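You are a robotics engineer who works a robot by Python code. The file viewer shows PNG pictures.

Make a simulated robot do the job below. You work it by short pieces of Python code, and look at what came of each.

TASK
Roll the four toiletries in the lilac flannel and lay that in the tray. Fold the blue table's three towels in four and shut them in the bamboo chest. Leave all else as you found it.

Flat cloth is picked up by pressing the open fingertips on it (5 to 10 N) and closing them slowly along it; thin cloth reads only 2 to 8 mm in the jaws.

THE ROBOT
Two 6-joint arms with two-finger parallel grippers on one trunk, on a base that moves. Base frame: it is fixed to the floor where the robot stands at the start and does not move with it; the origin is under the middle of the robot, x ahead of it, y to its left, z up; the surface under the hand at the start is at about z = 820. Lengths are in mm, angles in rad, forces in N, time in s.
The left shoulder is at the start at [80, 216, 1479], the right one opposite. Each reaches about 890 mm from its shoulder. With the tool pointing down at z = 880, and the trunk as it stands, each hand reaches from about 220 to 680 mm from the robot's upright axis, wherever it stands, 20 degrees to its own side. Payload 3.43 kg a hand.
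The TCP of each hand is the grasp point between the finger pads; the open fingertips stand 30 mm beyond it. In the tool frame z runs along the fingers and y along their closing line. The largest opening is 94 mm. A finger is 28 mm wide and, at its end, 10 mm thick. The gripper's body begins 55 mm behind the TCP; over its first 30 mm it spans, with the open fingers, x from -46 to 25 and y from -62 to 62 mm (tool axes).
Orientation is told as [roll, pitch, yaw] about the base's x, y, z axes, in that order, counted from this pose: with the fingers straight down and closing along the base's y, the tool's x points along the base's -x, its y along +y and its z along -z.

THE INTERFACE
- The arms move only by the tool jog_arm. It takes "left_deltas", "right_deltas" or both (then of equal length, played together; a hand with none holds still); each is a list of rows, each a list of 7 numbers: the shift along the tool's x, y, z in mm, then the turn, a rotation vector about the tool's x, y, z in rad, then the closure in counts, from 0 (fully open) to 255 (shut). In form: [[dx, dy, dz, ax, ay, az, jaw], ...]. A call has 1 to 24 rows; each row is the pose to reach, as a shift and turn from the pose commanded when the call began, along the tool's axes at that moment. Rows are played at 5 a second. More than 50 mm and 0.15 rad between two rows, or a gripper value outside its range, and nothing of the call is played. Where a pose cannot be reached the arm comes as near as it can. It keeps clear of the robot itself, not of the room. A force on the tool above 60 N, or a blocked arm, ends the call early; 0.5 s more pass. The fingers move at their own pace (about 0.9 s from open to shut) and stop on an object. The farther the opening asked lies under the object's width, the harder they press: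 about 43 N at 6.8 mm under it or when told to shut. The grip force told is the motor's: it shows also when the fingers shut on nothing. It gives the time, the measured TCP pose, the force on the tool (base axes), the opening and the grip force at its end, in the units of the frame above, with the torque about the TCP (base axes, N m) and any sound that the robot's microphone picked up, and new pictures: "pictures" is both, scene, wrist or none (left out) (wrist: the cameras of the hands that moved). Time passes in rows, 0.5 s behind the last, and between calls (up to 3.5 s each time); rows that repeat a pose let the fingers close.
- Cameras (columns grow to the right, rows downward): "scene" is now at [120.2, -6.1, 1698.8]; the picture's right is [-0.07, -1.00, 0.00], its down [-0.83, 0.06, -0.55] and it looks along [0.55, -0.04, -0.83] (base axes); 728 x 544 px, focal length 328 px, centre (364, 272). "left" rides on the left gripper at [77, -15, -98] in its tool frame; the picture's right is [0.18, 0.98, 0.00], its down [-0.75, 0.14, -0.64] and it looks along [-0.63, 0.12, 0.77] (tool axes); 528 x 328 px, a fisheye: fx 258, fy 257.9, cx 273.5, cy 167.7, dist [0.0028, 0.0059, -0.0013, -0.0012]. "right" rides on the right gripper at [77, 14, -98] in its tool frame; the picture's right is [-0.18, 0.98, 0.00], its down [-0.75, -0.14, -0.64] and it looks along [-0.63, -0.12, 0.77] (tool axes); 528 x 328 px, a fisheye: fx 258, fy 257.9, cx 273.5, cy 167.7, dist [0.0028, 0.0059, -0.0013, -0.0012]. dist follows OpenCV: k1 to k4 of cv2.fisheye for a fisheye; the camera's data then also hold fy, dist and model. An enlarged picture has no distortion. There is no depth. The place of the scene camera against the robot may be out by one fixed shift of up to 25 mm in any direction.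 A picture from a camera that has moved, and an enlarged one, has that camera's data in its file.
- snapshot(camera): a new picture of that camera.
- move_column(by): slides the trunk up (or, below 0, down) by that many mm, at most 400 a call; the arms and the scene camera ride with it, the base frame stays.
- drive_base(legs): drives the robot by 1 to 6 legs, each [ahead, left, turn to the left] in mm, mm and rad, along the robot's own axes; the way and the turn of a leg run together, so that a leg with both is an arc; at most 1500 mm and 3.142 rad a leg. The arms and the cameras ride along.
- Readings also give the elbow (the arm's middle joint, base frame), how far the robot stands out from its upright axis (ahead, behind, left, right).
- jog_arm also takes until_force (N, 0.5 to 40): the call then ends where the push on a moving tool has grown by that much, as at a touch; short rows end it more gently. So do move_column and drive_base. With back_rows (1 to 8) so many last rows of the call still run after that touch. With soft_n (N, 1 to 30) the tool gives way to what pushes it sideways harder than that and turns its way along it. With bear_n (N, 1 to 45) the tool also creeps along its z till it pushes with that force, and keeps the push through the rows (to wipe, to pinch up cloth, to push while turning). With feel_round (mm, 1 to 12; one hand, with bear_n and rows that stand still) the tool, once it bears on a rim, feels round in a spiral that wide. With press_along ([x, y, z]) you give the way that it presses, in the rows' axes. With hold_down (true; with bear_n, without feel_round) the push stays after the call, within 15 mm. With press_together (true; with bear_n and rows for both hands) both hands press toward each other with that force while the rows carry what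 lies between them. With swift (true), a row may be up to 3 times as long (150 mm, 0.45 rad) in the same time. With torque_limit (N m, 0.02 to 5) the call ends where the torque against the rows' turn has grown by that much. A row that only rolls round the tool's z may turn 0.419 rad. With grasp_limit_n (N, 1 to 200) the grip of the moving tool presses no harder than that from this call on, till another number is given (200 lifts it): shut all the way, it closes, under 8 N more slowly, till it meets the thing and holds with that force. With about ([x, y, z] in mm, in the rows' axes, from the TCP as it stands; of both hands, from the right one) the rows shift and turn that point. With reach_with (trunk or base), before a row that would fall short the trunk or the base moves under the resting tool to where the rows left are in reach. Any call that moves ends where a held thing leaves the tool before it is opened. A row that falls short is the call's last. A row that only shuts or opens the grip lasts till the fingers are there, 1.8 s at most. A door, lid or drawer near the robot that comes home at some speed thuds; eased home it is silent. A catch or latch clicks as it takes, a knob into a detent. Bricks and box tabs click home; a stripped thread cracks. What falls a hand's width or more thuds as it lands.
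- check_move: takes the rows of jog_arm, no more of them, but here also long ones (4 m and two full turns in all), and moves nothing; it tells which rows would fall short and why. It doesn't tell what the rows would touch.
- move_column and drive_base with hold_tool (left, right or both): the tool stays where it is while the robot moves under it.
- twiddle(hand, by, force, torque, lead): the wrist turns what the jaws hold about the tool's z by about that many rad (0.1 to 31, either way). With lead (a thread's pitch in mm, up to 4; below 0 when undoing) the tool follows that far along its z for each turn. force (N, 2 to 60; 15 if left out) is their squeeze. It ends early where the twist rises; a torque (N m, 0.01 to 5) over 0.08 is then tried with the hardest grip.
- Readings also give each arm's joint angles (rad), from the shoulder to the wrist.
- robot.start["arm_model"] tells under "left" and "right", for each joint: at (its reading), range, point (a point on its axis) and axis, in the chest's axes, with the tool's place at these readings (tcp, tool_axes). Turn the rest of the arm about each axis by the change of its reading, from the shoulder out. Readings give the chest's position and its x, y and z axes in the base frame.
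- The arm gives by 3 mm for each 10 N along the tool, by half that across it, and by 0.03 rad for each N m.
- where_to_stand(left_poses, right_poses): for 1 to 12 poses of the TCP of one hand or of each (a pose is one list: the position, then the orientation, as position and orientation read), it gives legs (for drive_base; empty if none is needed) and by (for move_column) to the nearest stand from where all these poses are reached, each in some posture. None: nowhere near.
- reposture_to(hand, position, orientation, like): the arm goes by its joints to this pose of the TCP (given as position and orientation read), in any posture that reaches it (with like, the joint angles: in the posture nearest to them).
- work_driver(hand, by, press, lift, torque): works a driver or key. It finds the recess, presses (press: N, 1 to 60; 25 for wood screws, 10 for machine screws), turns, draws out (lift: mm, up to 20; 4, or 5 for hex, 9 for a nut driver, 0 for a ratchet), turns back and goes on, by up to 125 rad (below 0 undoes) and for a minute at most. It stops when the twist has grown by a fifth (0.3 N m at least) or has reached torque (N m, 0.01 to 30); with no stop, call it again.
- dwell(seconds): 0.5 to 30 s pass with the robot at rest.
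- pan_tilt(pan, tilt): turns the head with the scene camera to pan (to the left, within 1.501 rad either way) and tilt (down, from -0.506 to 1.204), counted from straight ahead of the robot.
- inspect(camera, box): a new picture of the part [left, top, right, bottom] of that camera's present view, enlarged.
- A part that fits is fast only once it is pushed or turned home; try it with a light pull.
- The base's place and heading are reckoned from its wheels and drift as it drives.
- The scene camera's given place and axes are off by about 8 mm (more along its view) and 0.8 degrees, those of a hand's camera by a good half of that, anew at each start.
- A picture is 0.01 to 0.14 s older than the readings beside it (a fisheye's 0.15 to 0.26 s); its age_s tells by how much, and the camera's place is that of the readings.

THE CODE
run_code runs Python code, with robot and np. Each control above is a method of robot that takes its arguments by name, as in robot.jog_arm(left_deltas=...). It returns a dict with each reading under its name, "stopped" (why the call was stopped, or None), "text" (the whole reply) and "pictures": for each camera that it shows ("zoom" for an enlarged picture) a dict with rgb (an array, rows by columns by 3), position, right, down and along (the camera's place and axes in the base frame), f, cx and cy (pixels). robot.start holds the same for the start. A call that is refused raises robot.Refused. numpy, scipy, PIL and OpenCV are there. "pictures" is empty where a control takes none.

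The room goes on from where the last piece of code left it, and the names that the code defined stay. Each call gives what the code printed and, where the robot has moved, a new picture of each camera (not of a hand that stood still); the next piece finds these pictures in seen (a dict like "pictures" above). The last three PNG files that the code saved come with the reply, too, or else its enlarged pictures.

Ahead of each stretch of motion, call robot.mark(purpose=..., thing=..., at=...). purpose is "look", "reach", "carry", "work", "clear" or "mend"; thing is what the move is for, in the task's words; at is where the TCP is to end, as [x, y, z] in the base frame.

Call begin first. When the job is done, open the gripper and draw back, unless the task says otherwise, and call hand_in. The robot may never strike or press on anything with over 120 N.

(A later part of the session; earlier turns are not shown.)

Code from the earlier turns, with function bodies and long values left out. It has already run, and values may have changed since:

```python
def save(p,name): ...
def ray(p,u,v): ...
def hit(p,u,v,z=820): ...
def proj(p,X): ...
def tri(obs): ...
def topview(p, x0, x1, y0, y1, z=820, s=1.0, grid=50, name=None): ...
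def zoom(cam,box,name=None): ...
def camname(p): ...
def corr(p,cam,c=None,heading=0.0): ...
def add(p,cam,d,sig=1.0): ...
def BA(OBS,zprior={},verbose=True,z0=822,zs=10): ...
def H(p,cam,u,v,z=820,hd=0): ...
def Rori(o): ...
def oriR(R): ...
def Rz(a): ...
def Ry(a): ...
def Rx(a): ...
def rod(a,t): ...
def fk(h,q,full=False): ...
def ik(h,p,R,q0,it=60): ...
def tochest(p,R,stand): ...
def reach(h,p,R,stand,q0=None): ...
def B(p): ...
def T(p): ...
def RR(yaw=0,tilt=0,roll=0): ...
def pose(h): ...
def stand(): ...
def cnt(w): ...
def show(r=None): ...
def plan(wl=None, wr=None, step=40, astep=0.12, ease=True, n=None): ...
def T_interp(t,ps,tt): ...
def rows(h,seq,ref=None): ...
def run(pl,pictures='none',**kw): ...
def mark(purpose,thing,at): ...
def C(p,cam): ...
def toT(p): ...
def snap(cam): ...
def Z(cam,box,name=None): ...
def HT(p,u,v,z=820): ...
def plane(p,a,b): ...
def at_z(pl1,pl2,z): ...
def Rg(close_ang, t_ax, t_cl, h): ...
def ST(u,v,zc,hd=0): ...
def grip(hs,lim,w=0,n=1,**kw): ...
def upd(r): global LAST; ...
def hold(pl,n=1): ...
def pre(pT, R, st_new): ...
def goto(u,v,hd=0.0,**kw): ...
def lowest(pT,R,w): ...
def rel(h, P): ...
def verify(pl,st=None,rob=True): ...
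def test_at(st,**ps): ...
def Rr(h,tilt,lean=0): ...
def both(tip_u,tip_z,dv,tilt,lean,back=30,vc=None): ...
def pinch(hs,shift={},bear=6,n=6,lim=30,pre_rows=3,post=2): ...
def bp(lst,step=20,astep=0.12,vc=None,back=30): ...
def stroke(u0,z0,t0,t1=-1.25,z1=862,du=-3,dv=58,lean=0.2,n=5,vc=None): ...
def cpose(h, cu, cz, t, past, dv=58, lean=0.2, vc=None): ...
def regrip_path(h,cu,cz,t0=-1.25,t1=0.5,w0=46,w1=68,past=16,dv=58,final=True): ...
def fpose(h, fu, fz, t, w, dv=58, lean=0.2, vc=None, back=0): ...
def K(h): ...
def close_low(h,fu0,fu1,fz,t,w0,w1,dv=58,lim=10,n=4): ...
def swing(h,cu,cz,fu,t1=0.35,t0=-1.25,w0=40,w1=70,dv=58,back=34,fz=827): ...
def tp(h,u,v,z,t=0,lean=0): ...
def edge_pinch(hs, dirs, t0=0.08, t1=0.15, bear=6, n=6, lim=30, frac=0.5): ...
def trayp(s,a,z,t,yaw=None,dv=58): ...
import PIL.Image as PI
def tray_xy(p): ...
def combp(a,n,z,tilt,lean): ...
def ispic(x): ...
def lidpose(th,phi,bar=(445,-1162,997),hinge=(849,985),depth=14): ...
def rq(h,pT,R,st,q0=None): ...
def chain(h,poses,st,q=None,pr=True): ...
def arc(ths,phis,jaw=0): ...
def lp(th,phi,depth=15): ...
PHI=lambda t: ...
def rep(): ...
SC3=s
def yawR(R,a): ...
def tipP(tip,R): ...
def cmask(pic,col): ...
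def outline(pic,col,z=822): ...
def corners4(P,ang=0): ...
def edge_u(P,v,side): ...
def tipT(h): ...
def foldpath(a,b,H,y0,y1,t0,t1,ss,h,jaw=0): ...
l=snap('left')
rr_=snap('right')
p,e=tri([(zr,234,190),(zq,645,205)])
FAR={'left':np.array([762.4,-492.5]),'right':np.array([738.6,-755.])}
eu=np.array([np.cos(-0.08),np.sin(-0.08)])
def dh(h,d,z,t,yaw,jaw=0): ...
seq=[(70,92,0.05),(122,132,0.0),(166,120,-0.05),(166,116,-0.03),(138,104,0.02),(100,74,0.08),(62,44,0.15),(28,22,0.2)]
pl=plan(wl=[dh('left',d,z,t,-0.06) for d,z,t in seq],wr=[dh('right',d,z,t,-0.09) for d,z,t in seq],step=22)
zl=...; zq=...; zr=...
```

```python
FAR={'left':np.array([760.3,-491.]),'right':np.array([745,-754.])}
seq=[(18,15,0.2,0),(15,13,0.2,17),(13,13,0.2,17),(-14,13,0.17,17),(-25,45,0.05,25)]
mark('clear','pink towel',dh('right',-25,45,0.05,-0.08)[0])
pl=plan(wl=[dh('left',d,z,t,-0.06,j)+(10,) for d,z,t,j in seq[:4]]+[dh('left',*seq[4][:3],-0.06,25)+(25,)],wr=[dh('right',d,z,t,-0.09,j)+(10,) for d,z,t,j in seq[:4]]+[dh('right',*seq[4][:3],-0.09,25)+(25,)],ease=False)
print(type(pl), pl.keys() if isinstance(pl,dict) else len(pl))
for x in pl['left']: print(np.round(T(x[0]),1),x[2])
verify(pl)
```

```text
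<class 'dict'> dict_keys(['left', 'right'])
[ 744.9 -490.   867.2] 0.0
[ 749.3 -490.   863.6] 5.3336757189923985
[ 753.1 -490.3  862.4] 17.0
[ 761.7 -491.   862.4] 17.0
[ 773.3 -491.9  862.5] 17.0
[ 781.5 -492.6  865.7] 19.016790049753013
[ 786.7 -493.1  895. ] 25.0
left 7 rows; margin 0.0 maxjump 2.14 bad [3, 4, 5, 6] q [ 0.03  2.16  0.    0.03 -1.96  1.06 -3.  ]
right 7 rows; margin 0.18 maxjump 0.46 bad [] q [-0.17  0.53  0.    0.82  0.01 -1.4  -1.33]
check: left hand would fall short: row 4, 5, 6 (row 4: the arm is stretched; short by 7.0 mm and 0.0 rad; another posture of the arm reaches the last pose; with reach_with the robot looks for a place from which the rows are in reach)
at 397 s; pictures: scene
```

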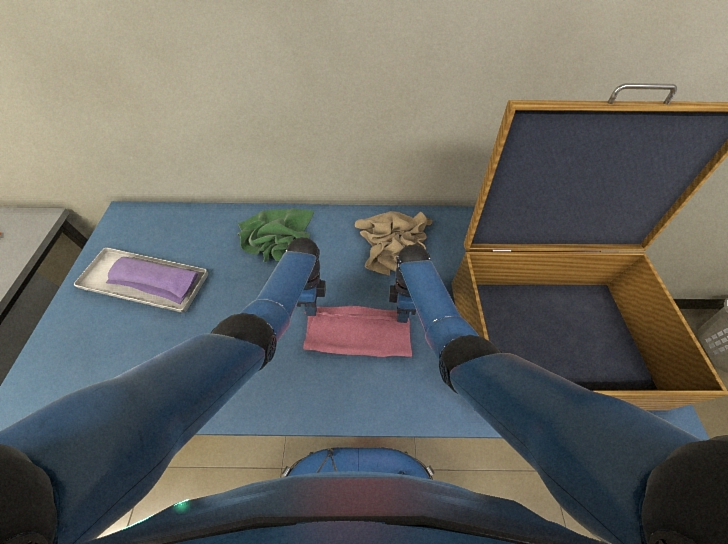

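```python
def mk(wl=None,wr=None):
    pl={}
    if wl: pl['left']=[(B(w[0]),w[1],w[2]) for w in wl]
    if wr: pl['right']=[(B(w[0]),w[1],w[2]) for w in wr]
    return pl
seq=[(22,17,0.17,0),(17,14,0.14,0),(16,13,0.12,17),(16,13,0.11,17),(16,13,0.10,17),(8,13,0.07,17),(-2,13,0.04,17),(-14,14,0.0,17),(-22,24,-0.03,17),(-24,48,-0.05,25)]
pl=mk([dh('left',d,z,t,-0.06,j) for d,z,t,j in seq],[dh('right',d,z,t,-0.09,j) for d,z,t,j in seq])
if verify(pl):
    r=run(hold(pl,1)); show()
    zl=Z('left',[100,20,370,210],'zl.png'); zr=Z('right',[190,20,460,210],'zr.png'); zq=Z('scene',[290,285,425,375],'zq.png')
```

```text
left 10 rows; margin 0.62 maxjump 0.16 bad [] q [-0.16  0.47  0.    0.93 -0.01 -1.35 -1.46]
right 10 rows; margin 0.58 maxjump 0.15 bad [] q [-0.18  0.43  0.    1.   -0.01 -1.38 -1.31]
t 400.2 stopped None | stand T [ 195. -622.] hd -0.009 zc 1499.7
  left T [ 782.9 -492.4  897.8] z [ 0.04 -0.   -1.  ] y [ 1.   -0.06  0.04] F [ 0.   0.5 -1.7] w 24.8 g 0.1
  right T [ 766.9 -755.8  897.5] z [ 0.05 -0.   -1.  ] y [-1.    0.09 -0.05] F [0.3 0.6 1.7] w 24.8 g 0.1
at 400 s; pictures: scene, right, left, zl.png, zr.png, zq.png
```

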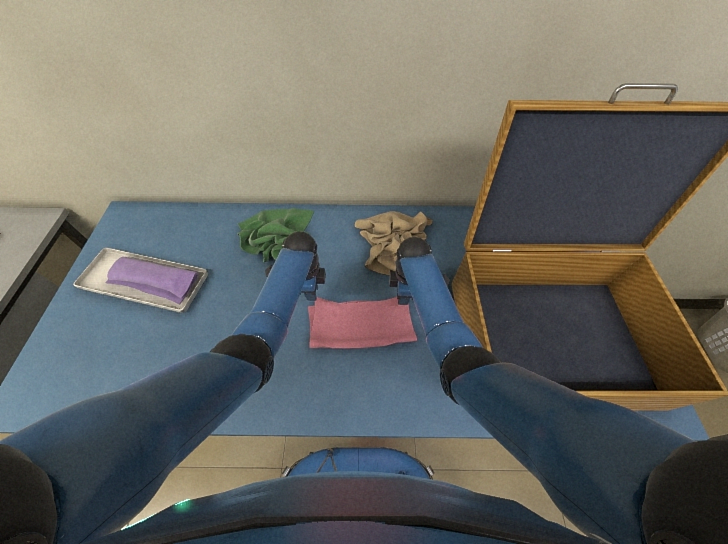

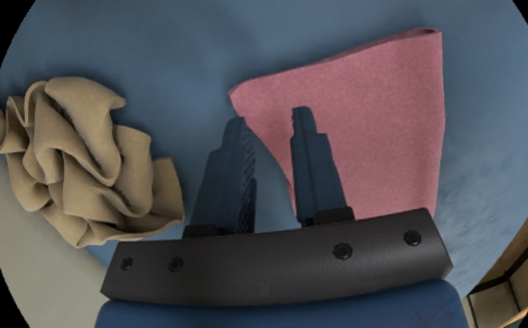

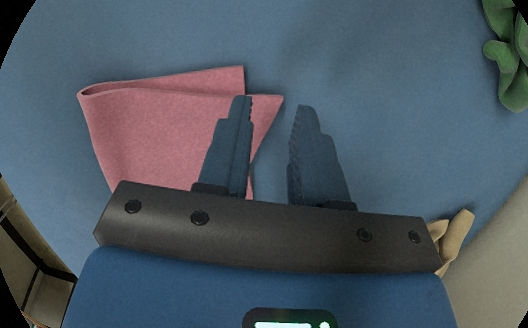

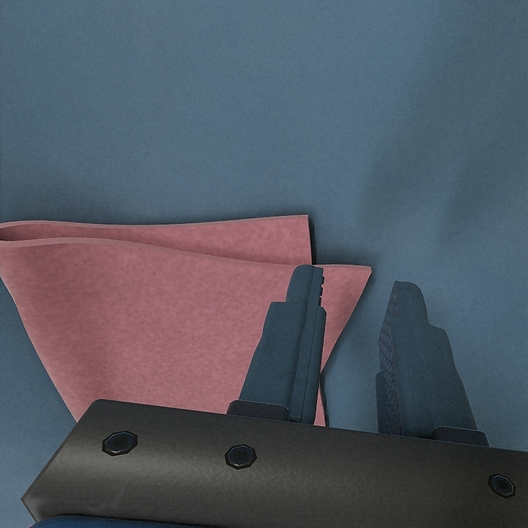

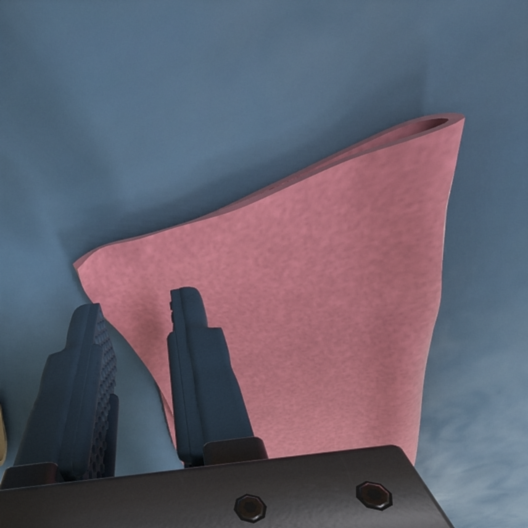

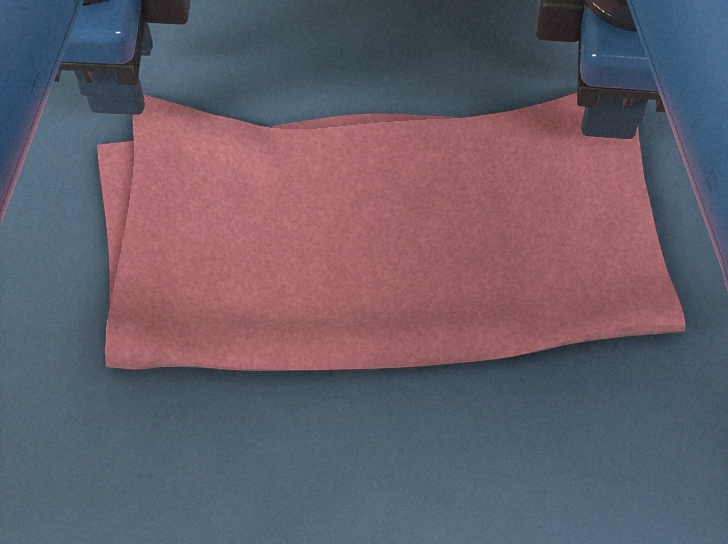

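```python
for nm,q,z in [('bottom L',(98,145),823),('top L',(135,93),824),('crease L',(106,365),826),('crease R',(686,327),826),('crease M',(400,368),826),('top edge M',(390,121),826),('bot edge M',(390,113),823)]:
    print(nm,np.round(HT(zq,*q,z)[:2],1))
print('handcams: botL',np.round(HT(zl,308,215,821)[:2],1),'topL',np.round(HT(zl,371,267,821)[:2],1),'topR',np.round(HT(zr,74,265,822)[:2],1),'creaseR',np.round(HT(zr,465,118,826)[:2],1))
def pair(h,c,psi,d,lean,tilt=0):
    R=yawR(Rr(h,tilt,lean),psi); sg=1 if h=='left' else -1
    tip=np.array(c,float)+Rz(psi)@np.array([0,sg*d,0.])
    return tipP(tip,R),R
c=[703,-634,827]
for zc in [1340,1380]:
  for d,L in [(58,0.2),(52,0.25),(48,0.3),(44,0.35)]:
    a_=pair('left',c,-1.516,d,L); b_=pair('right',c,-1.516,d,L)
    st=ST(195,-622,zc)
    ql=reach('left',B(a_[0]),a_[1],st,np.array([-0.4,0.6,0,1.2,0,-1.8,-2.6])); qr=reach('right',B(b_[0]),b_[1],st,np.array([-0.4,0.1,0,1.8,0,-1.6,0.3]))
    print(zc,d,L,ql[0],np.round(ql[1],2),qr[0],np.round(qr[1],2)); print('    ',test_at(st,left=a_,right=b_))
```

```text
bottom L [ 761.4 -475.4]
top L [ 793.9 -493.6]
crease L [ 632.9 -491.3]
crease R [ 653.7 -793.8]
crease M [ 631.4 -643.4]
top edge M [ 775.2 -638.3]
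bot edge M [ 781.9 -638.4]
handcams: botL [ 763.1 -472.8] topL [ 794.1 -493.6] topR [ 801.8 -769.2] creaseR [ 642.9 -786.5]
1340 58 0.2 True [-0.39  0.69  0.    0.92  0.09 -1.78 -2.68] True [-0.55  0.09  0.    1.84 -0.1  -1.75  0.47]
     every row is in reach
1340 52 0.25 True [-0.39  0.71  0.    0.87  0.11 -1.8  -2.68] True [-0.56  0.07  0.    1.84 -0.12 -1.7   0.47]
     every row is in reach
1340 48 0.3 True [-0.39  0.74  0.    0.8   0.13 -1.81 -2.69] True [-0.57  0.05  0.    1.86 -0.15 -1.65  0.48]
     every row is in reach
1340 44 0.35 True [-0.38  0.78  0.    0.72  0.15 -1.81 -2.69] True [-0.57  0.04  0.    1.87 -0.17 -1.6   0.49]
     every row is in reach
1380 58 0.2 True [-0.39  0.72  0.    0.74  0.09 -1.63 -2.69] True [-0.55  0.07  0.    1.73 -0.09 -1.62  0.48]
     every row is in reach
1380 52 0.25 True [-0.39  0.75  0.    0.67  0.11 -1.64 -2.7 ] True [-0.56  0.05  0.    1.74 -0.12 -1.57  0.49]
     every row is in reach
1380 48 0.3 True [-0.39  0.8   0.    0.56  0.13 -1.63 -2.71] True [-0.57  0.04  0.    1.75 -0.15 -1.52  0.5 ]
     every row is in reach
1380 44 0.35 True [-0.38  0.88  0.    0.39  0.15 -1.59 -2.73] True [-0.57  0.02  0.    1.76 -0.17 -1.47  0.51]
     every row is in reach
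at 400 s; pictures: scene
```

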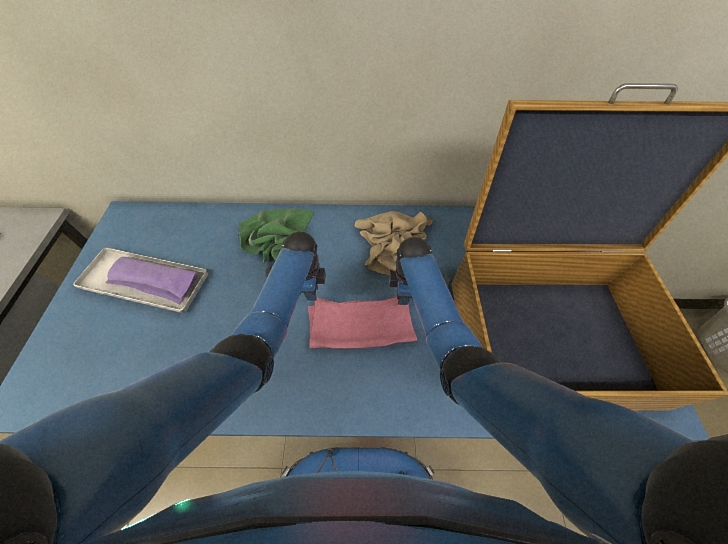

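```python
psi=-np.pi/2+0.08; c=np.array([702,-634,850.])
mark('reach','pink towel',pair('right',c,psi,48,0.3)[0])
r=robot.move_column(by=-145,hold_tool='both'); upd(r); show()
def pairway(lst,jaw):
    return dict(wl=[pair('left',*x)+(jaw,) for x in lst],wr=[pair('right',*x)+(jaw,) for x in lst])
lst=[([750,-628,872],-0.55,110,0.1),([720,-632,866],-1.05,78,0.22),(c,psi,48,0.3)]
pl=plan(**pairway(lst,40),step=35)
if verify(pl):
    r=run(hold(pl,1)); show()
    zq=Z('scene',[280,260,440,380],'zq.png')
```

```text
t 402.8 stopped None | stand T [ 195. -622.] hd -0.009 zc 1355.9
  left T [ 783.3 -492.3  898.9] z [ 0.04 -0.   -1.  ] y [ 1.   -0.06  0.04] F [-0.1  0.  -1.8] w 24.8 g 0.1
  right T [ 767.3 -755.9  899.1] z [ 0.05 -0.   -1.  ] y [-0.99  0.09 -0.05] F [-0.1  1.4  1.5] w 24.8 g 0.1
left 14 rows; margin 0.15 maxjump 0.1 bad [] q [-0.37  0.72  0.    0.87  0.14 -1.85 -2.66]
right 14 rows; margin 0.09 maxjump 0.15 bad [] q [-0.57  0.06  0.    1.88 -0.14 -1.66  0.45]
t 406.4 stopped None | stand T [ 195. -622.] hd -0.009 zc 1355.9
  left T [ 759.4 -629.3  877.2] z [-0.29 -0.02 -0.96] y [ 0.08 -1.   -0.  ] F [-0.6 -0.2  0. ] w 39.7 g 0.0
  right T [ 645.  -638.1  876.9] z [ 0.3   0.02 -0.95] y [-0.08  1.   -0.  ] F [ 0.7  0.2 -0.1] w 40.0 g 0.0
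at 406 s; pictures: scene, right, left, zq.png
```

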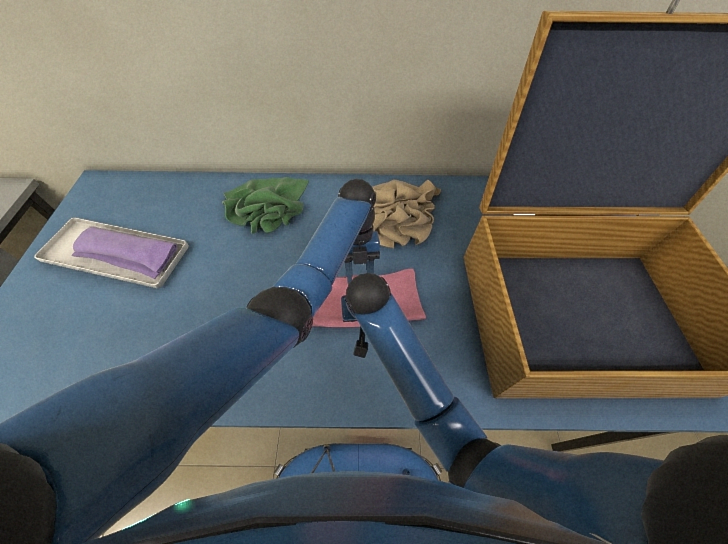

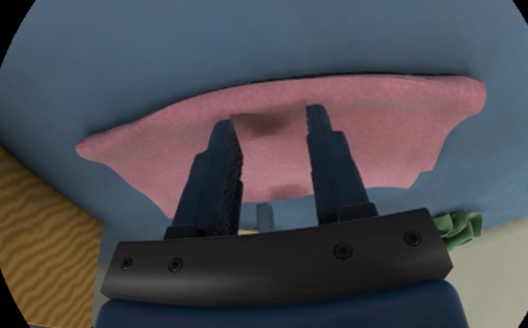

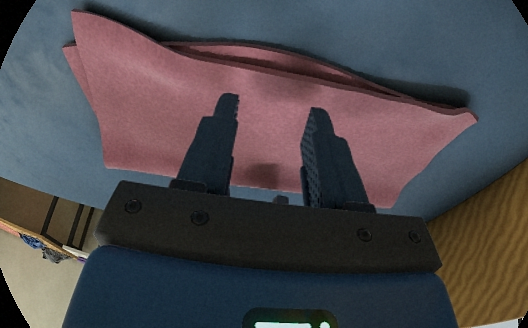

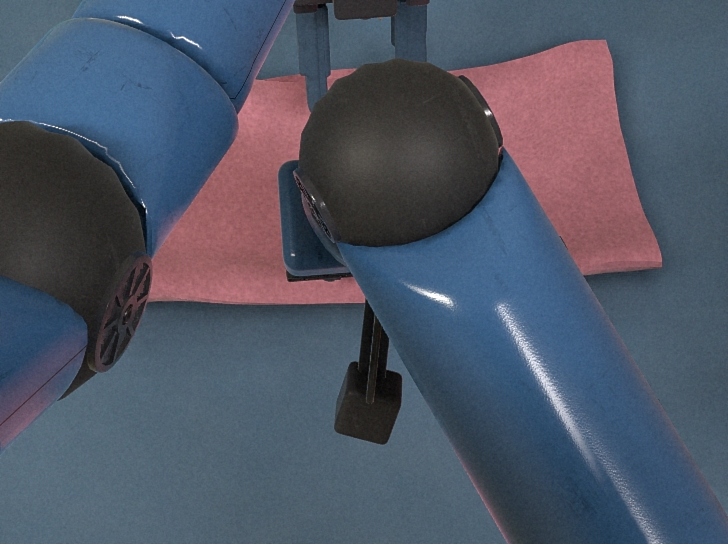

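```python
l=snap('left'); rr_=snap('right')
print('L cam: topL',np.round(HT(l,72,11,823)[:2]),'botL',np.round(HT(l,63,47,823)[:2]),'topR',np.round(HT(l,478,119,823)[:2]),'top edge',np.round(HT(l,275,74,826)[:2]),'bot edge',np.round(HT(l,278,52,822)[:2]))
print('R cam: crease R',np.round(HT(rr_,76,149,826)[:2]),'crease L',np.round(HT(rr_,487,95,828)[:2]),'crease M',np.round(HT(rr_,270,82,824)[:2]))
print(tipT('left'),tipT('right'))
zl=Z('left',[380,60,500,160],'zl.png')
```

```text
L cam: topL [ 794. -492.] botL [ 765. -476.] topR [ 794. -783.] top edge [ 771. -624.] bot edge [ 784. -622.]
R cam: crease R [ 666. -810.] crease L [ 651. -470.] crease M [ 637. -637.]
[ 750.5973517  -629.95308498  848.51356661] [ 653.88645791 -637.41732691  848.25775113]
at 406 s; pictures: zl.png
```

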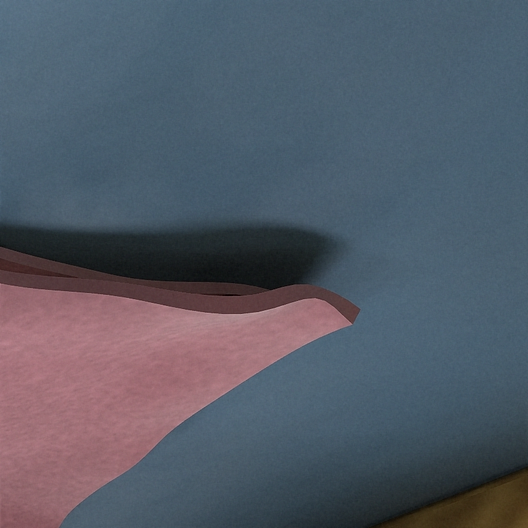

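```python
c=np.array([701.5,-634.5,832.])
pl=plan(**pairway([(c,psi,48,0.3)],40),step=12)
r=run(pl)
mark('work','pink towel',pair('right',c,psi,48,0.3)[0])
pinch(['left','right'],bear=7,n=7); show(); print(tipT('left'),tipT('right'))
```

```text
t 412.1 stopped None | stand T [ 195. -622.] hd -0.011 zc 1356.0
  left T [ 757.2 -630.9  859.4] z [-0.29 -0.02 -0.96] y [ 0.08 -1.    0.  ] F [-0.9 -0.6  5.9] w 4.7 g 26.4
  right T [ 646.1 -639.2  858. ] z [ 0.29  0.02 -0.96] y [-0.08  1.    0.  ] F [-0.2  1.6  7.8] w 8.1 g 23.7
[ 748.50318576 -631.60531774  830.69593573] [ 654.92452866 -638.4138656   829.33990533]
at 412 s; pictures: scene, right, left
```

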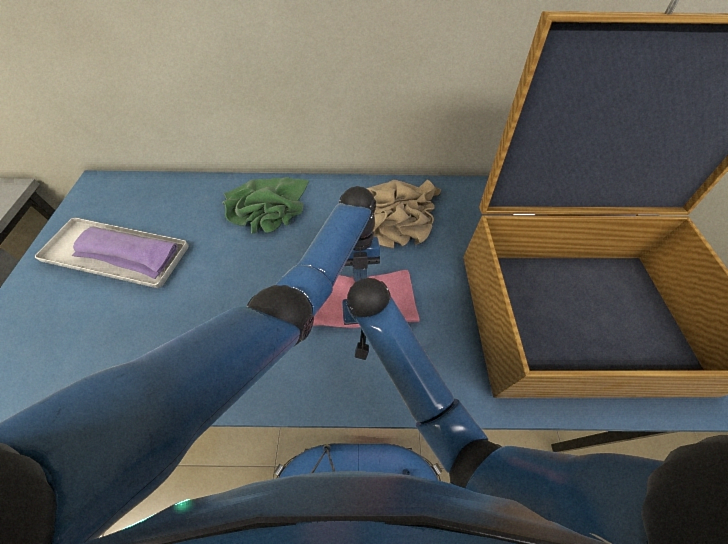

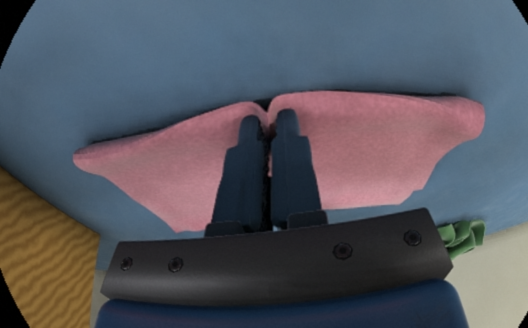

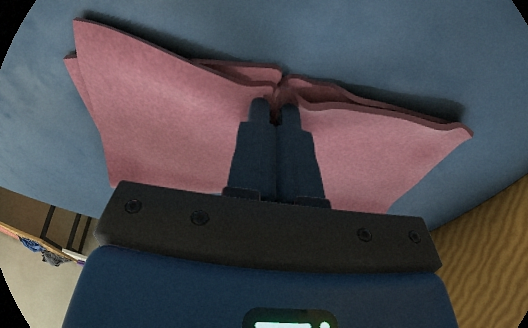

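```python
zl=Z('left',[215,40,335,140],'zl.png'); zr=Z('right',[210,70,330,170],'zr.png')
```

```text
at 412 s; pictures: zl.png, zr.png
```

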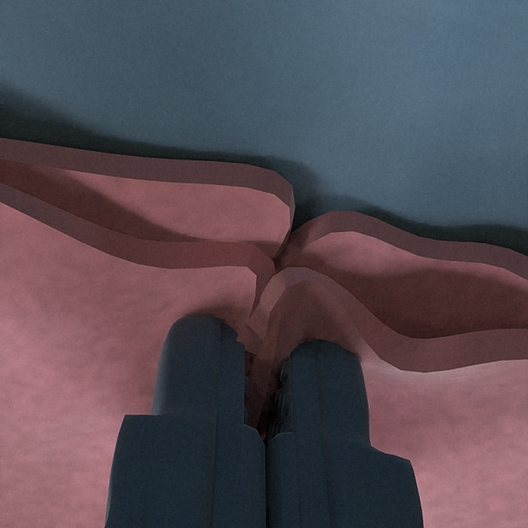

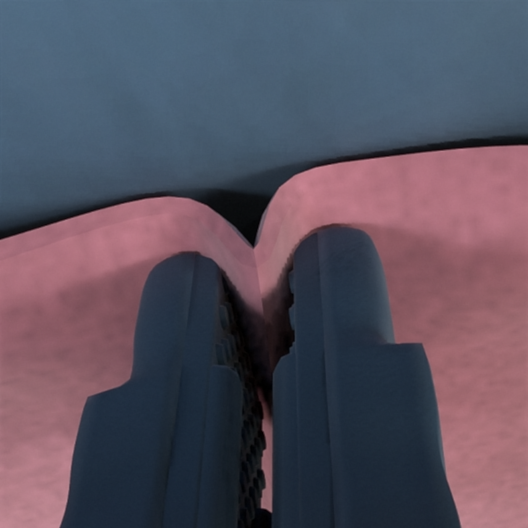

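```python
mark('work','pink towel',T(pose('right')[0])+[0,0,145])
r=robot.move_column(by=45); upd(r); show()
zl=Z('left',[130,10,420,200],'zl.png')
```

```text
t 413.3 stopped None | stand T [ 195. -622.] hd -0.009 zc 1399.5
  left T [ 757.4 -630.5  900. ] z [-0.29 -0.02 -0.96] y [ 0.08 -1.   -0.  ] F [-1.1 -2.2 -1.2] w 4.3 g 25.5
  right T [ 647.5 -639.5  899.5] z [ 0.29  0.02 -0.96] y [-0.08  1.   -0.  ] F [0.8 0.6 0.3] w 8.1 g 24.2
at 413 s; pictures: scene, right, left, zl.png
```

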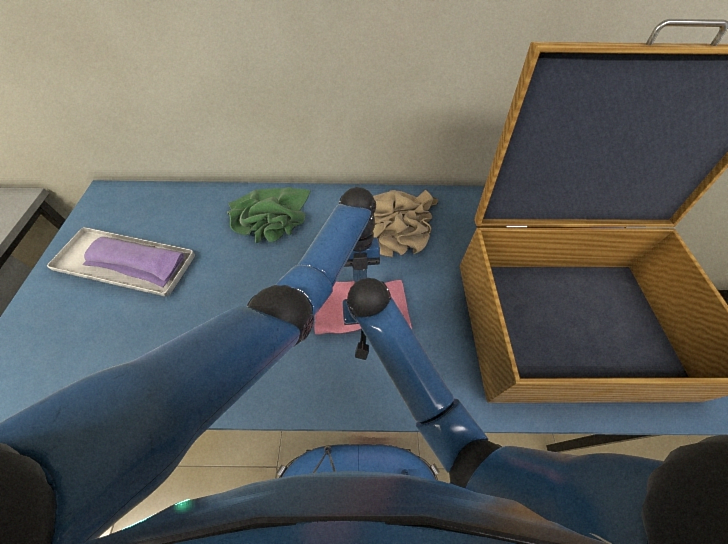

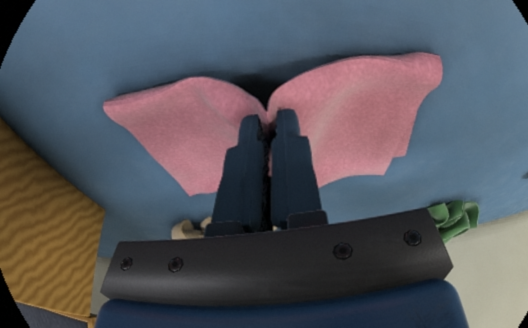

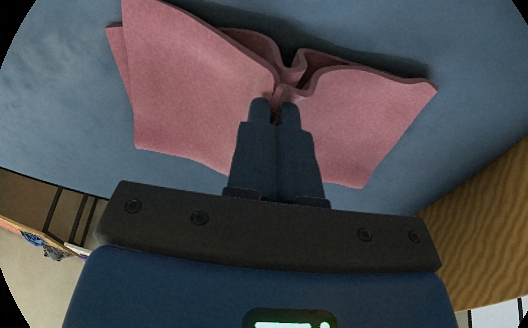

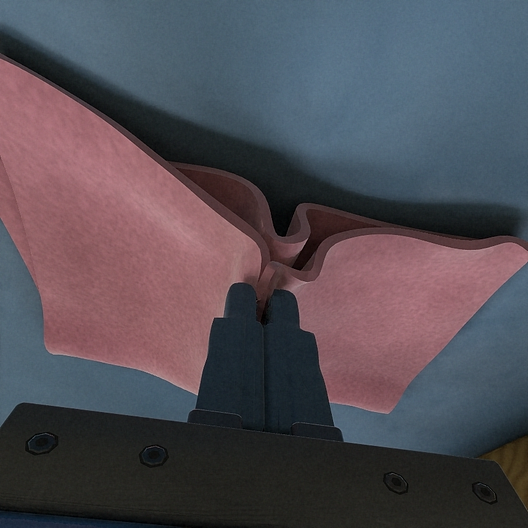

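```python
mark('mend','pink towel',T(pose('left')[0])+[0,0,-38])
r=robot.move_column(by=-38); upd(r); show()
pB_,Rn=pose('left'); pn=T(pB_)
pl=mk(wl=[(pn,Rn,56)]*4)
r=run(pl); show(); print(tipT('left'),tipT('right'))
zl=Z('left',[130,10,420,200],'zl.png')
```

```text
t 414.4 stopped None | stand T [ 195. -622.] hd -0.009 zc 1361.9
  left T [ 756.5 -630.5  866. ] z [-0.29 -0.02 -0.96] y [ 0.08 -1.   -0.  ] F [-5.4  1.4  7.9] w 4.7 g 25.3
  right T [ 646.3 -639.4  862.9] z [ 0.29  0.02 -0.96] y [-0.08  1.    0.  ] F [0.1 1.2 0. ] w 8.1 g 24.8
t 418.3 stopped None | stand T [ 195. -622.] hd -0.009 zc 1361.9
  left T [ 756.9 -629.8  868.7] z [-0.3  -0.03 -0.95] y [ 0.08 -1.    0.01] F [-2.1 -0.3 -1.8] w 56.4 g 0.1
  right T [ 647.  -639.4  862.3] z [ 0.29  0.02 -0.96] y [-0.08  1.    0.  ] F [-0.6  2.1  0.5] w 8.1 g 24.2
[ 748.01961242 -630.68085147  840.05839558] [ 655.71764538 -638.71079127  833.61343752]
at 418 s; pictures: scene, right, left, zl.png
```

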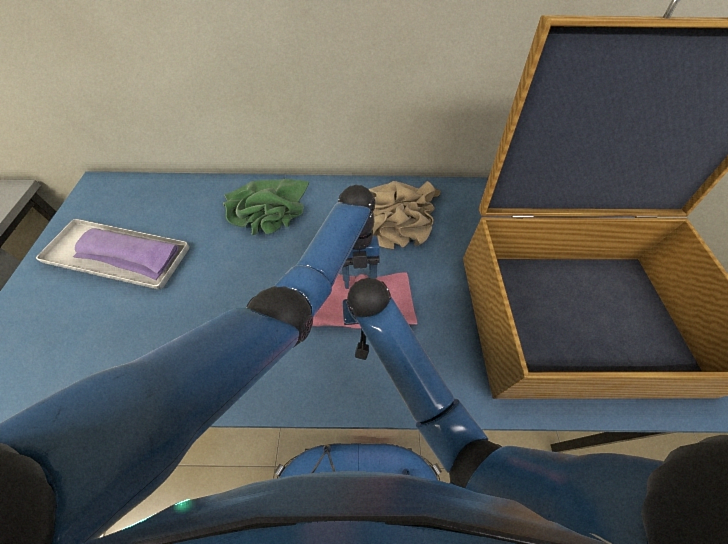

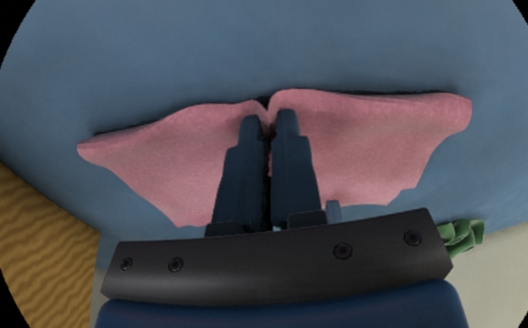

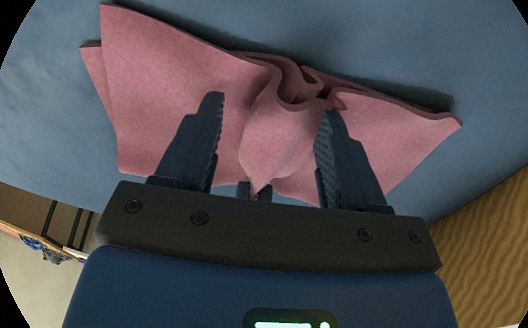

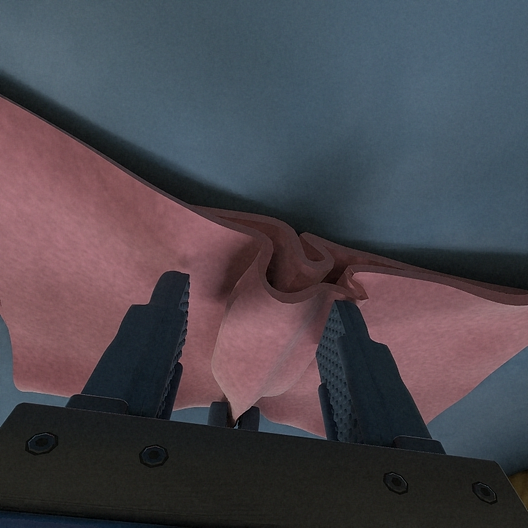

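```python
p_,R_=pair('left',[701.5,-635.5,832.5],psi,48,0.3)
r=run(mk(wl=[(p_+[0,0,3],R_,50),(p_,R_,50)]))
pinch(['left'],bear=7,n=7); show(); print(tipT('left'),tipT('right'))
zl=Z('left',[160,20,390,180],'zl.png')
```

```text
t 423.1 stopped None | stand T [ 195. -622.] hd -0.009 zc 1361.9
  left T [ 759.2 -632.7  860.5] z [-0.29 -0.03 -0.96] y [ 0.08 -1.    0.  ] F [-1.1 -0.2  7.4] w 12.7 g 24.1
  right T [ 646.3 -639.3  862.7] z [ 0.29  0.02 -0.96] y [-0.08  1.    0.  ] F [-0.3  2.3  0. ] w 8.1 g 24.2
[ 750.55656784 -633.49702806  831.7960649 ] [ 655.05747797 -638.53643745  834.02223145]
at 423 s; pictures: scene, left, zl.png
```

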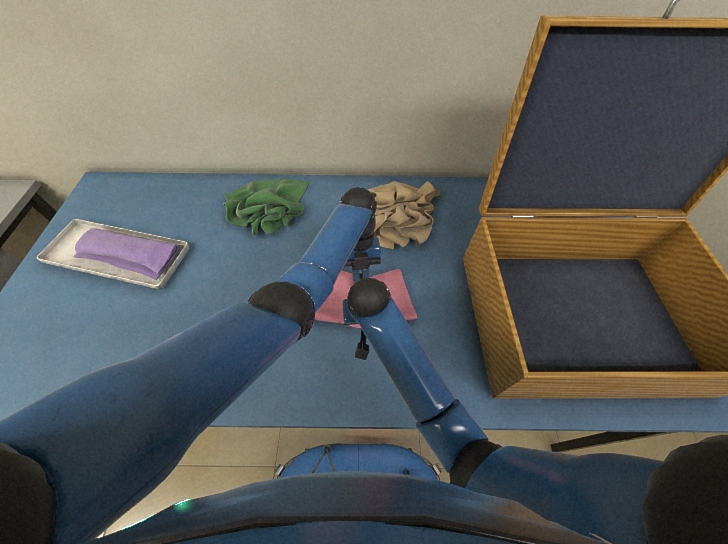

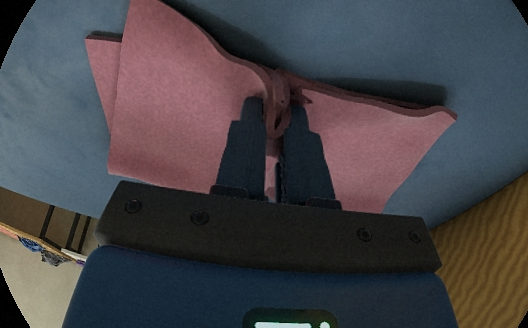

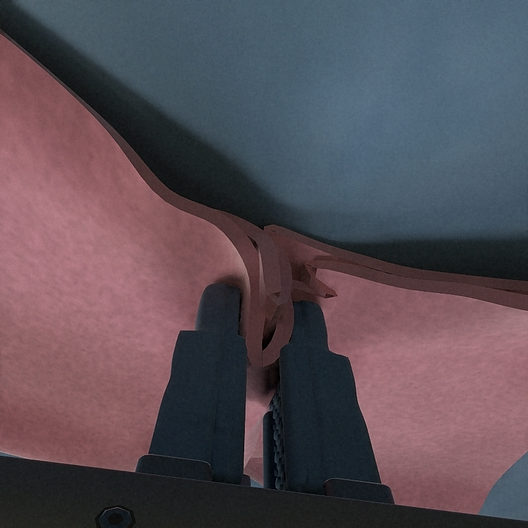

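```python
mark('work','pink towel',T(pose('right')[0])+[0,0,155])
r=robot.move_column(by=138); upd(r); show()
```

```text
t 425.3 stopped None | stand T [ 195. -622.] hd -0.009 zc 1499.9
  left T [ 758.4 -631.9  993.6] z [-0.29 -0.02 -0.96] y [ 0.08 -1.    0.  ] F [-0.4 -0.6 -0.5] w 9.9 g 22.5
  right T [ 647.  -639.6  999.5] z [ 0.29  0.02 -0.96] y [-0.08  1.    0.  ] F [1.7 1.9 1.2] w 8.1 g 23.9
at 425 s; pictures: scene, right, left
```

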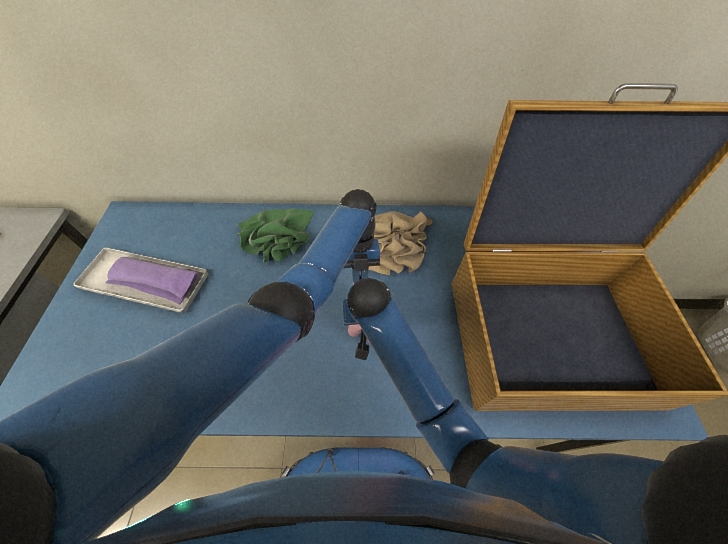

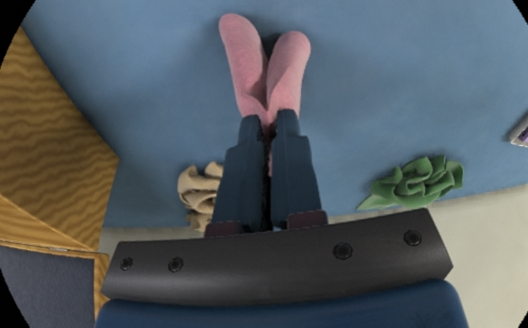

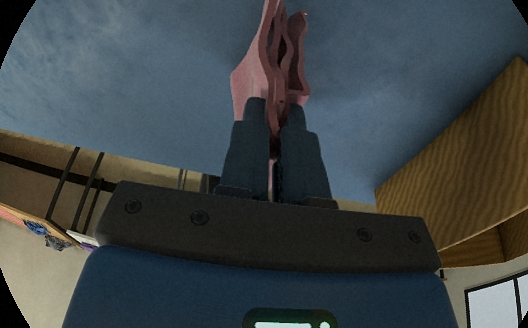

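```python
def pairw(c,psi,d,L,t,dz=0,j=0):
    return pair('left',np.array(c,float)+[0,0,-dz/2],psi,d,L,t)+(j,), pair('right',np.array(c,float)+[0,0,dz/2],psi,d,L,t)+(j,)
def pplan(lst,**kw):
    W=[pairw(*x) for x in lst]; return plan(wl=[w[0] for w in W],wr=[w[1] for w in W],**kw)
lst=[([690,-630,1005],-1.1,48,0.3,-0.05,10),([675,-628,1060],-0.6,48.5,0.3,-0.25,12),([670,-640,1120],-0.2,49,0.3,-0.5,12),([675,-680,1165],0,49,0.3,-0.65,12)]
mark('carry','pink towel',[670,-1210,890])
pl=pplan(lst,step=32,astep=0.11)
if verify(pl):
    r=run(hold(pl,1)); show()
    zq=Z('scene',[300,200,470,340],'zq.png')
```

```text
left 16 rows; margin 0.08 maxjump 0.14 bad [] q [-0.52  0.04  0.    2.31 -0.04 -1.65 -1.16]
right 16 rows; margin 0.13 maxjump 0.16 bad [] q [-0.16 -0.02  0.    2.43  0.21 -1.73 -1.42]
t 429.2 stopped None | stand T [ 195. -622.] hd -0.009 zc 1499.9
  left T [ 657.8 -621.3 1182.9] z [ 0.58 -0.29 -0.76] y [ 0.8  -0.01  0.6 ] F [-1.   0.8 -1.3] w 9.6 g 24.9
  right T [ 657.  -736.  1194.7] z [ 0.58  0.29 -0.76] y [-0.79 -0.   -0.61] F [-0.4  2.5 -1.9] w 7.4 g 24.1
at 429 s; pictures: scene, right, left, zq.png
```

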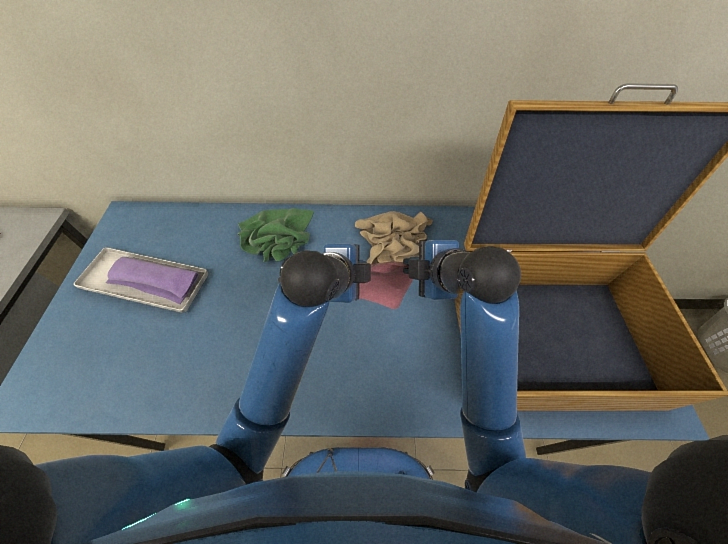

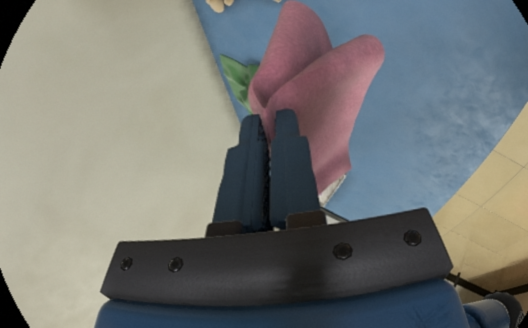

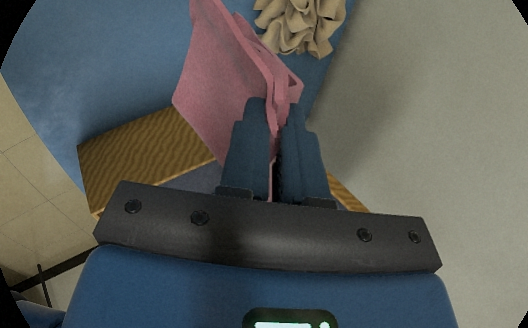

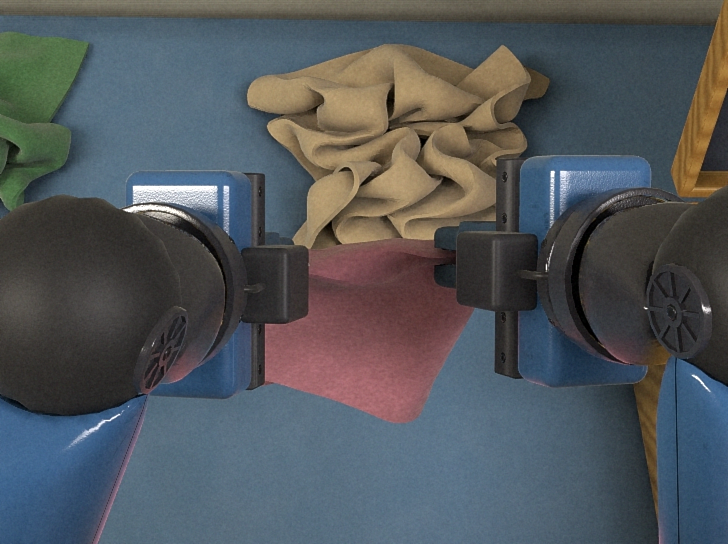

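```python
goto(200,-1090); show()
s=snap('scene'); PI.fromarray(s['rgb']).resize((1456,1088),PI.LANCZOS).save('s.png')
```

```text
t 433.8 stopped None | stand T [  203. -1080.] hd 0.002 zc 1499.9
  left T [  666.  -1077.3  1182.3] z [ 0.58 -0.28 -0.76] y [0.8  0.   0.61] F [-1.2  2.6 -0.7] w 9.6 g 24.7
  right T [  666.8 -1191.7  1194.3] z [ 0.58  0.3  -0.76] y [-0.79 -0.   -0.61] F [-0.9  2.3 -1.9] w 7.4 g 24.1
at 434 s; pictures: scene, right, left, s.png
```

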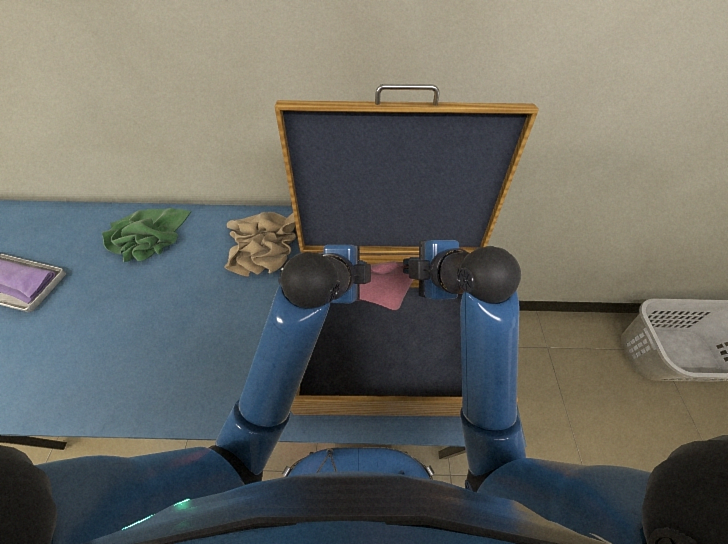

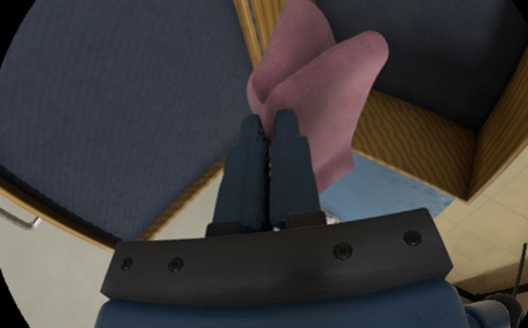

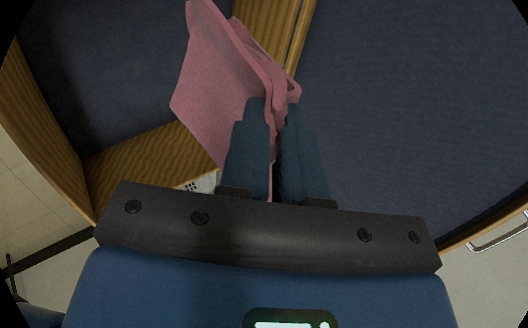

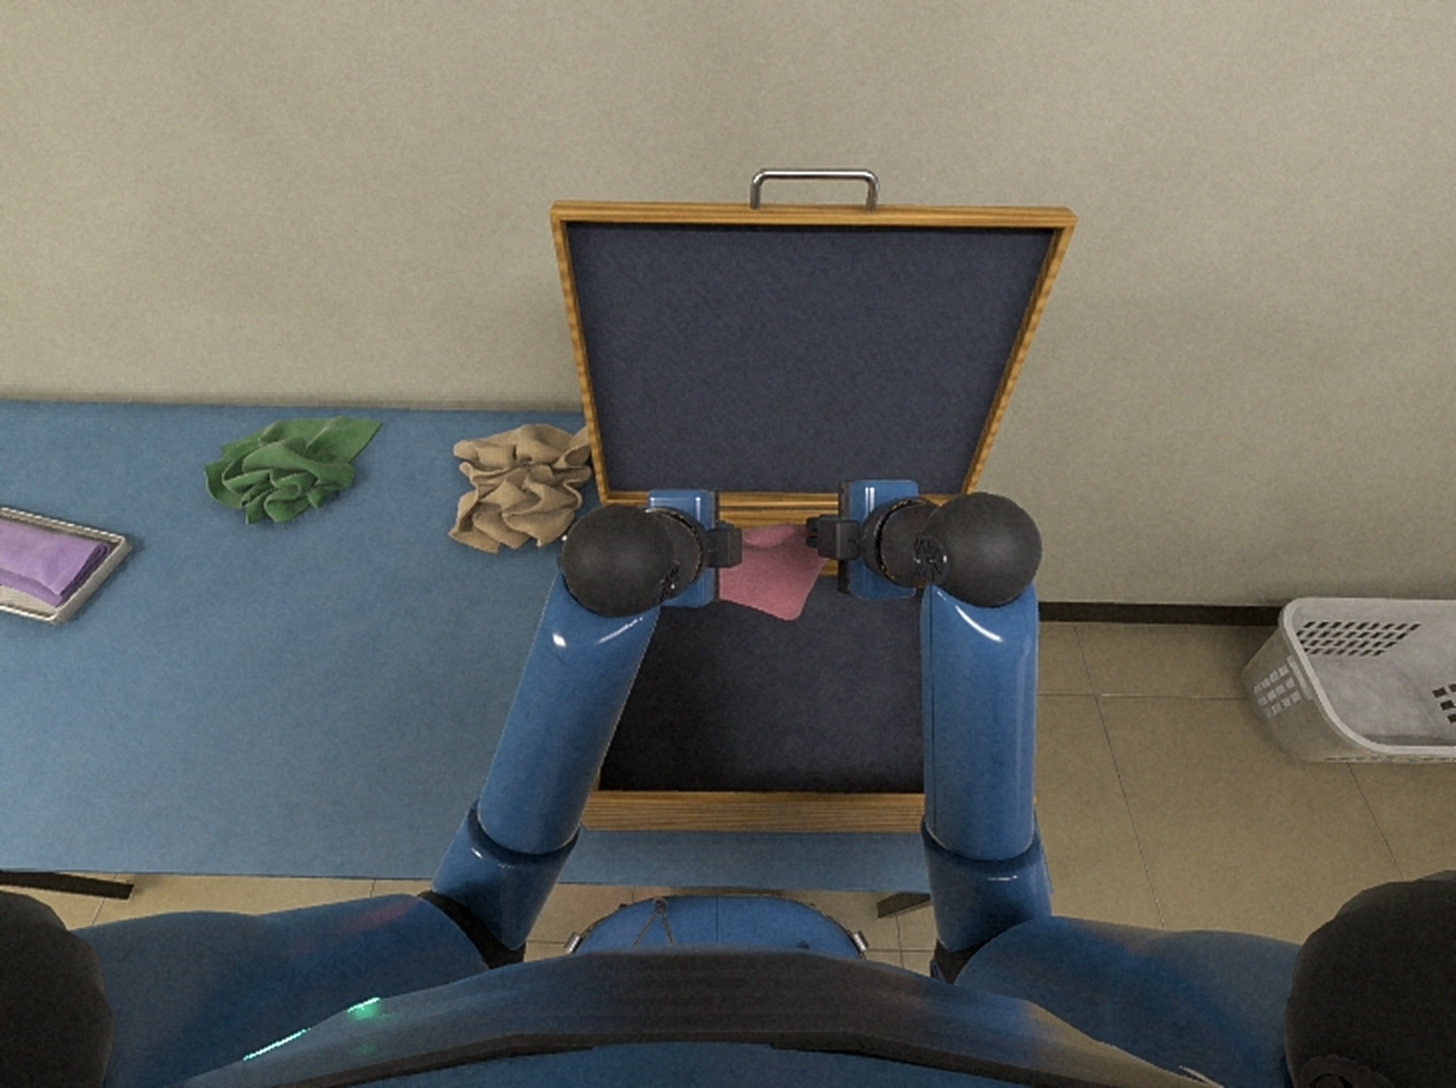

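```python
l=snap('left'); rr_=snap('right'); s=snap('scene')
print('scene: rim far L',np.round(HT(s,301,251,997)),'far R',np.round(HT(s,483,251,997)),'front inner rim',np.round(HT(s,380,396,997)),'front bottom',np.round(HT(s,380,416,820)),'floor far',np.round(HT(s,415,288,832)))
for z in [826,832,838]:
    print(z,'L cam floor front-right',np.round(HT(l,83,161,z)),'R cam floor front-left',np.round(HT(rr_,477,133,z)))
print('rim front-right (L cam)',np.round(HT(l,96,223,997)),' rim front-left (R cam)',np.round(HT(rr_,466,199,997)))
print('table front',np.round(HT(s,10,435,820)),np.round(HT(s,450,446,820)))
print('floor far from earlier stand',[np.round(HT(SC3,*q,z)) for z in [826,832,838] for q in [(607,284)]])
zl=Z('left',[0,0,330,260],'zl.png')
```

```text
scene: rim far L [ 847. -922.  997.] far R [  854. -1416.   997.] front inner rim [  475. -1128.   997.] front bottom [  465. -1137.   820.] floor far [  832. -1252.   832.]
826 L cam floor front-right [  477. -1419.   826.] R cam floor front-left [ 483. -930.  826.]
832 L cam floor front-right [  479. -1412.   832.] R cam floor front-left [ 485. -935.  832.]
838 L cam floor front-right [  481. -1406.   838.] R cam floor front-left [ 486. -941.  838.]
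rim front-right (L cam) [  481. -1390.   997.]  rim front-left (R cam) [ 488. -949.  997.]
table front [ 416. -240.  820.] [  399. -1304.   820.]
floor far from earlier stand [array([  839., -1415.,   826.]), array([  836., -1410.,   832.]), array([  832., -1404.,   838.])]
at 435 s; pictures: zl.png
```

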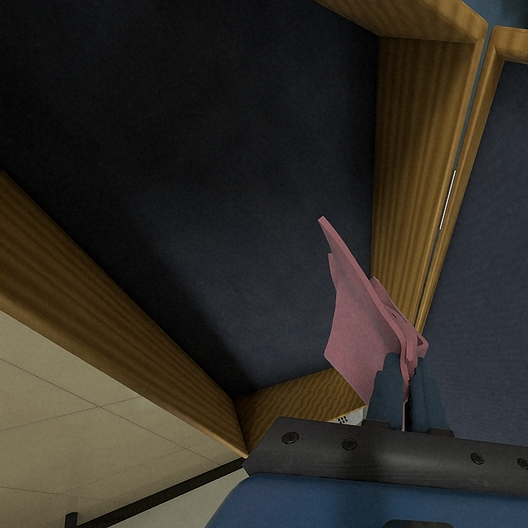

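```python
def lay(u,z,t,k,vc=-1172,d=49,L=0.3,j=0,ex=16):
    # right tips at (u,z); the left holds ex mm more cloth: below (k=0) or ahead (k=1)
    a_=k*np.pi/2
    pl_=pair('left',[u+ex*np.sin(a_),vc,z-ex*np.cos(a_)],0,d,L,t); pr_=pair('right',[u,vc,z],0,d,L,t)
    return pl_+(j,),pr_+(j,)
seq=[(745,1090,-0.62,0),(800,1010,-0.6,0),(806,972,-0.58,0),(785,957,-0.55,0.1),(755,932,-0.52,0.3),(722,898,-0.48,0.55),(694,872,-0.45,0.8),(672,857,-0.45,1.0)]
W=[lay(*x) for x in seq]
st_=[35,35,20,18,20,20,20,16]
pl=plan(wl=[w[0]+(k,) for w,k in zip(W,st_)],wr=[w[1]+(k,) for w,k in zip(W,st_)])
if verify(pl):
    r=run(hold(pl,1)); show()
    zq=Z('scene',[330,260,480,380],'zq.png')
```

```text
left 19 rows; margin 0.32 maxjump 0.14 bad [] q [-0.55  0.04  0.    1.4   0.05 -0.9  -1.11]
right 19 rows; margin 0.17 maxjump 0.13 bad [] q [-0.02 -0.16  0.    1.6   0.34 -1.01 -1.74]
t 439.4 stopped None | stand T [  202. -1082.] hd -0.003 zc 1499.9
  left T [  675.4 -1112.2   882.1] z [ 0.42 -0.3  -0.86] y [0.9  0.   0.44] F [-0.9 -0.8 -0.8] w 9.3 g 24.6
  right T [  659.7 -1227.    882.6] z [ 0.42  0.3  -0.86] y [-0.9  -0.   -0.44] F [1.9 5.4 1.5] w 7.1 g 23.8
at 439 s; pictures: scene, right, left, zq.png
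```

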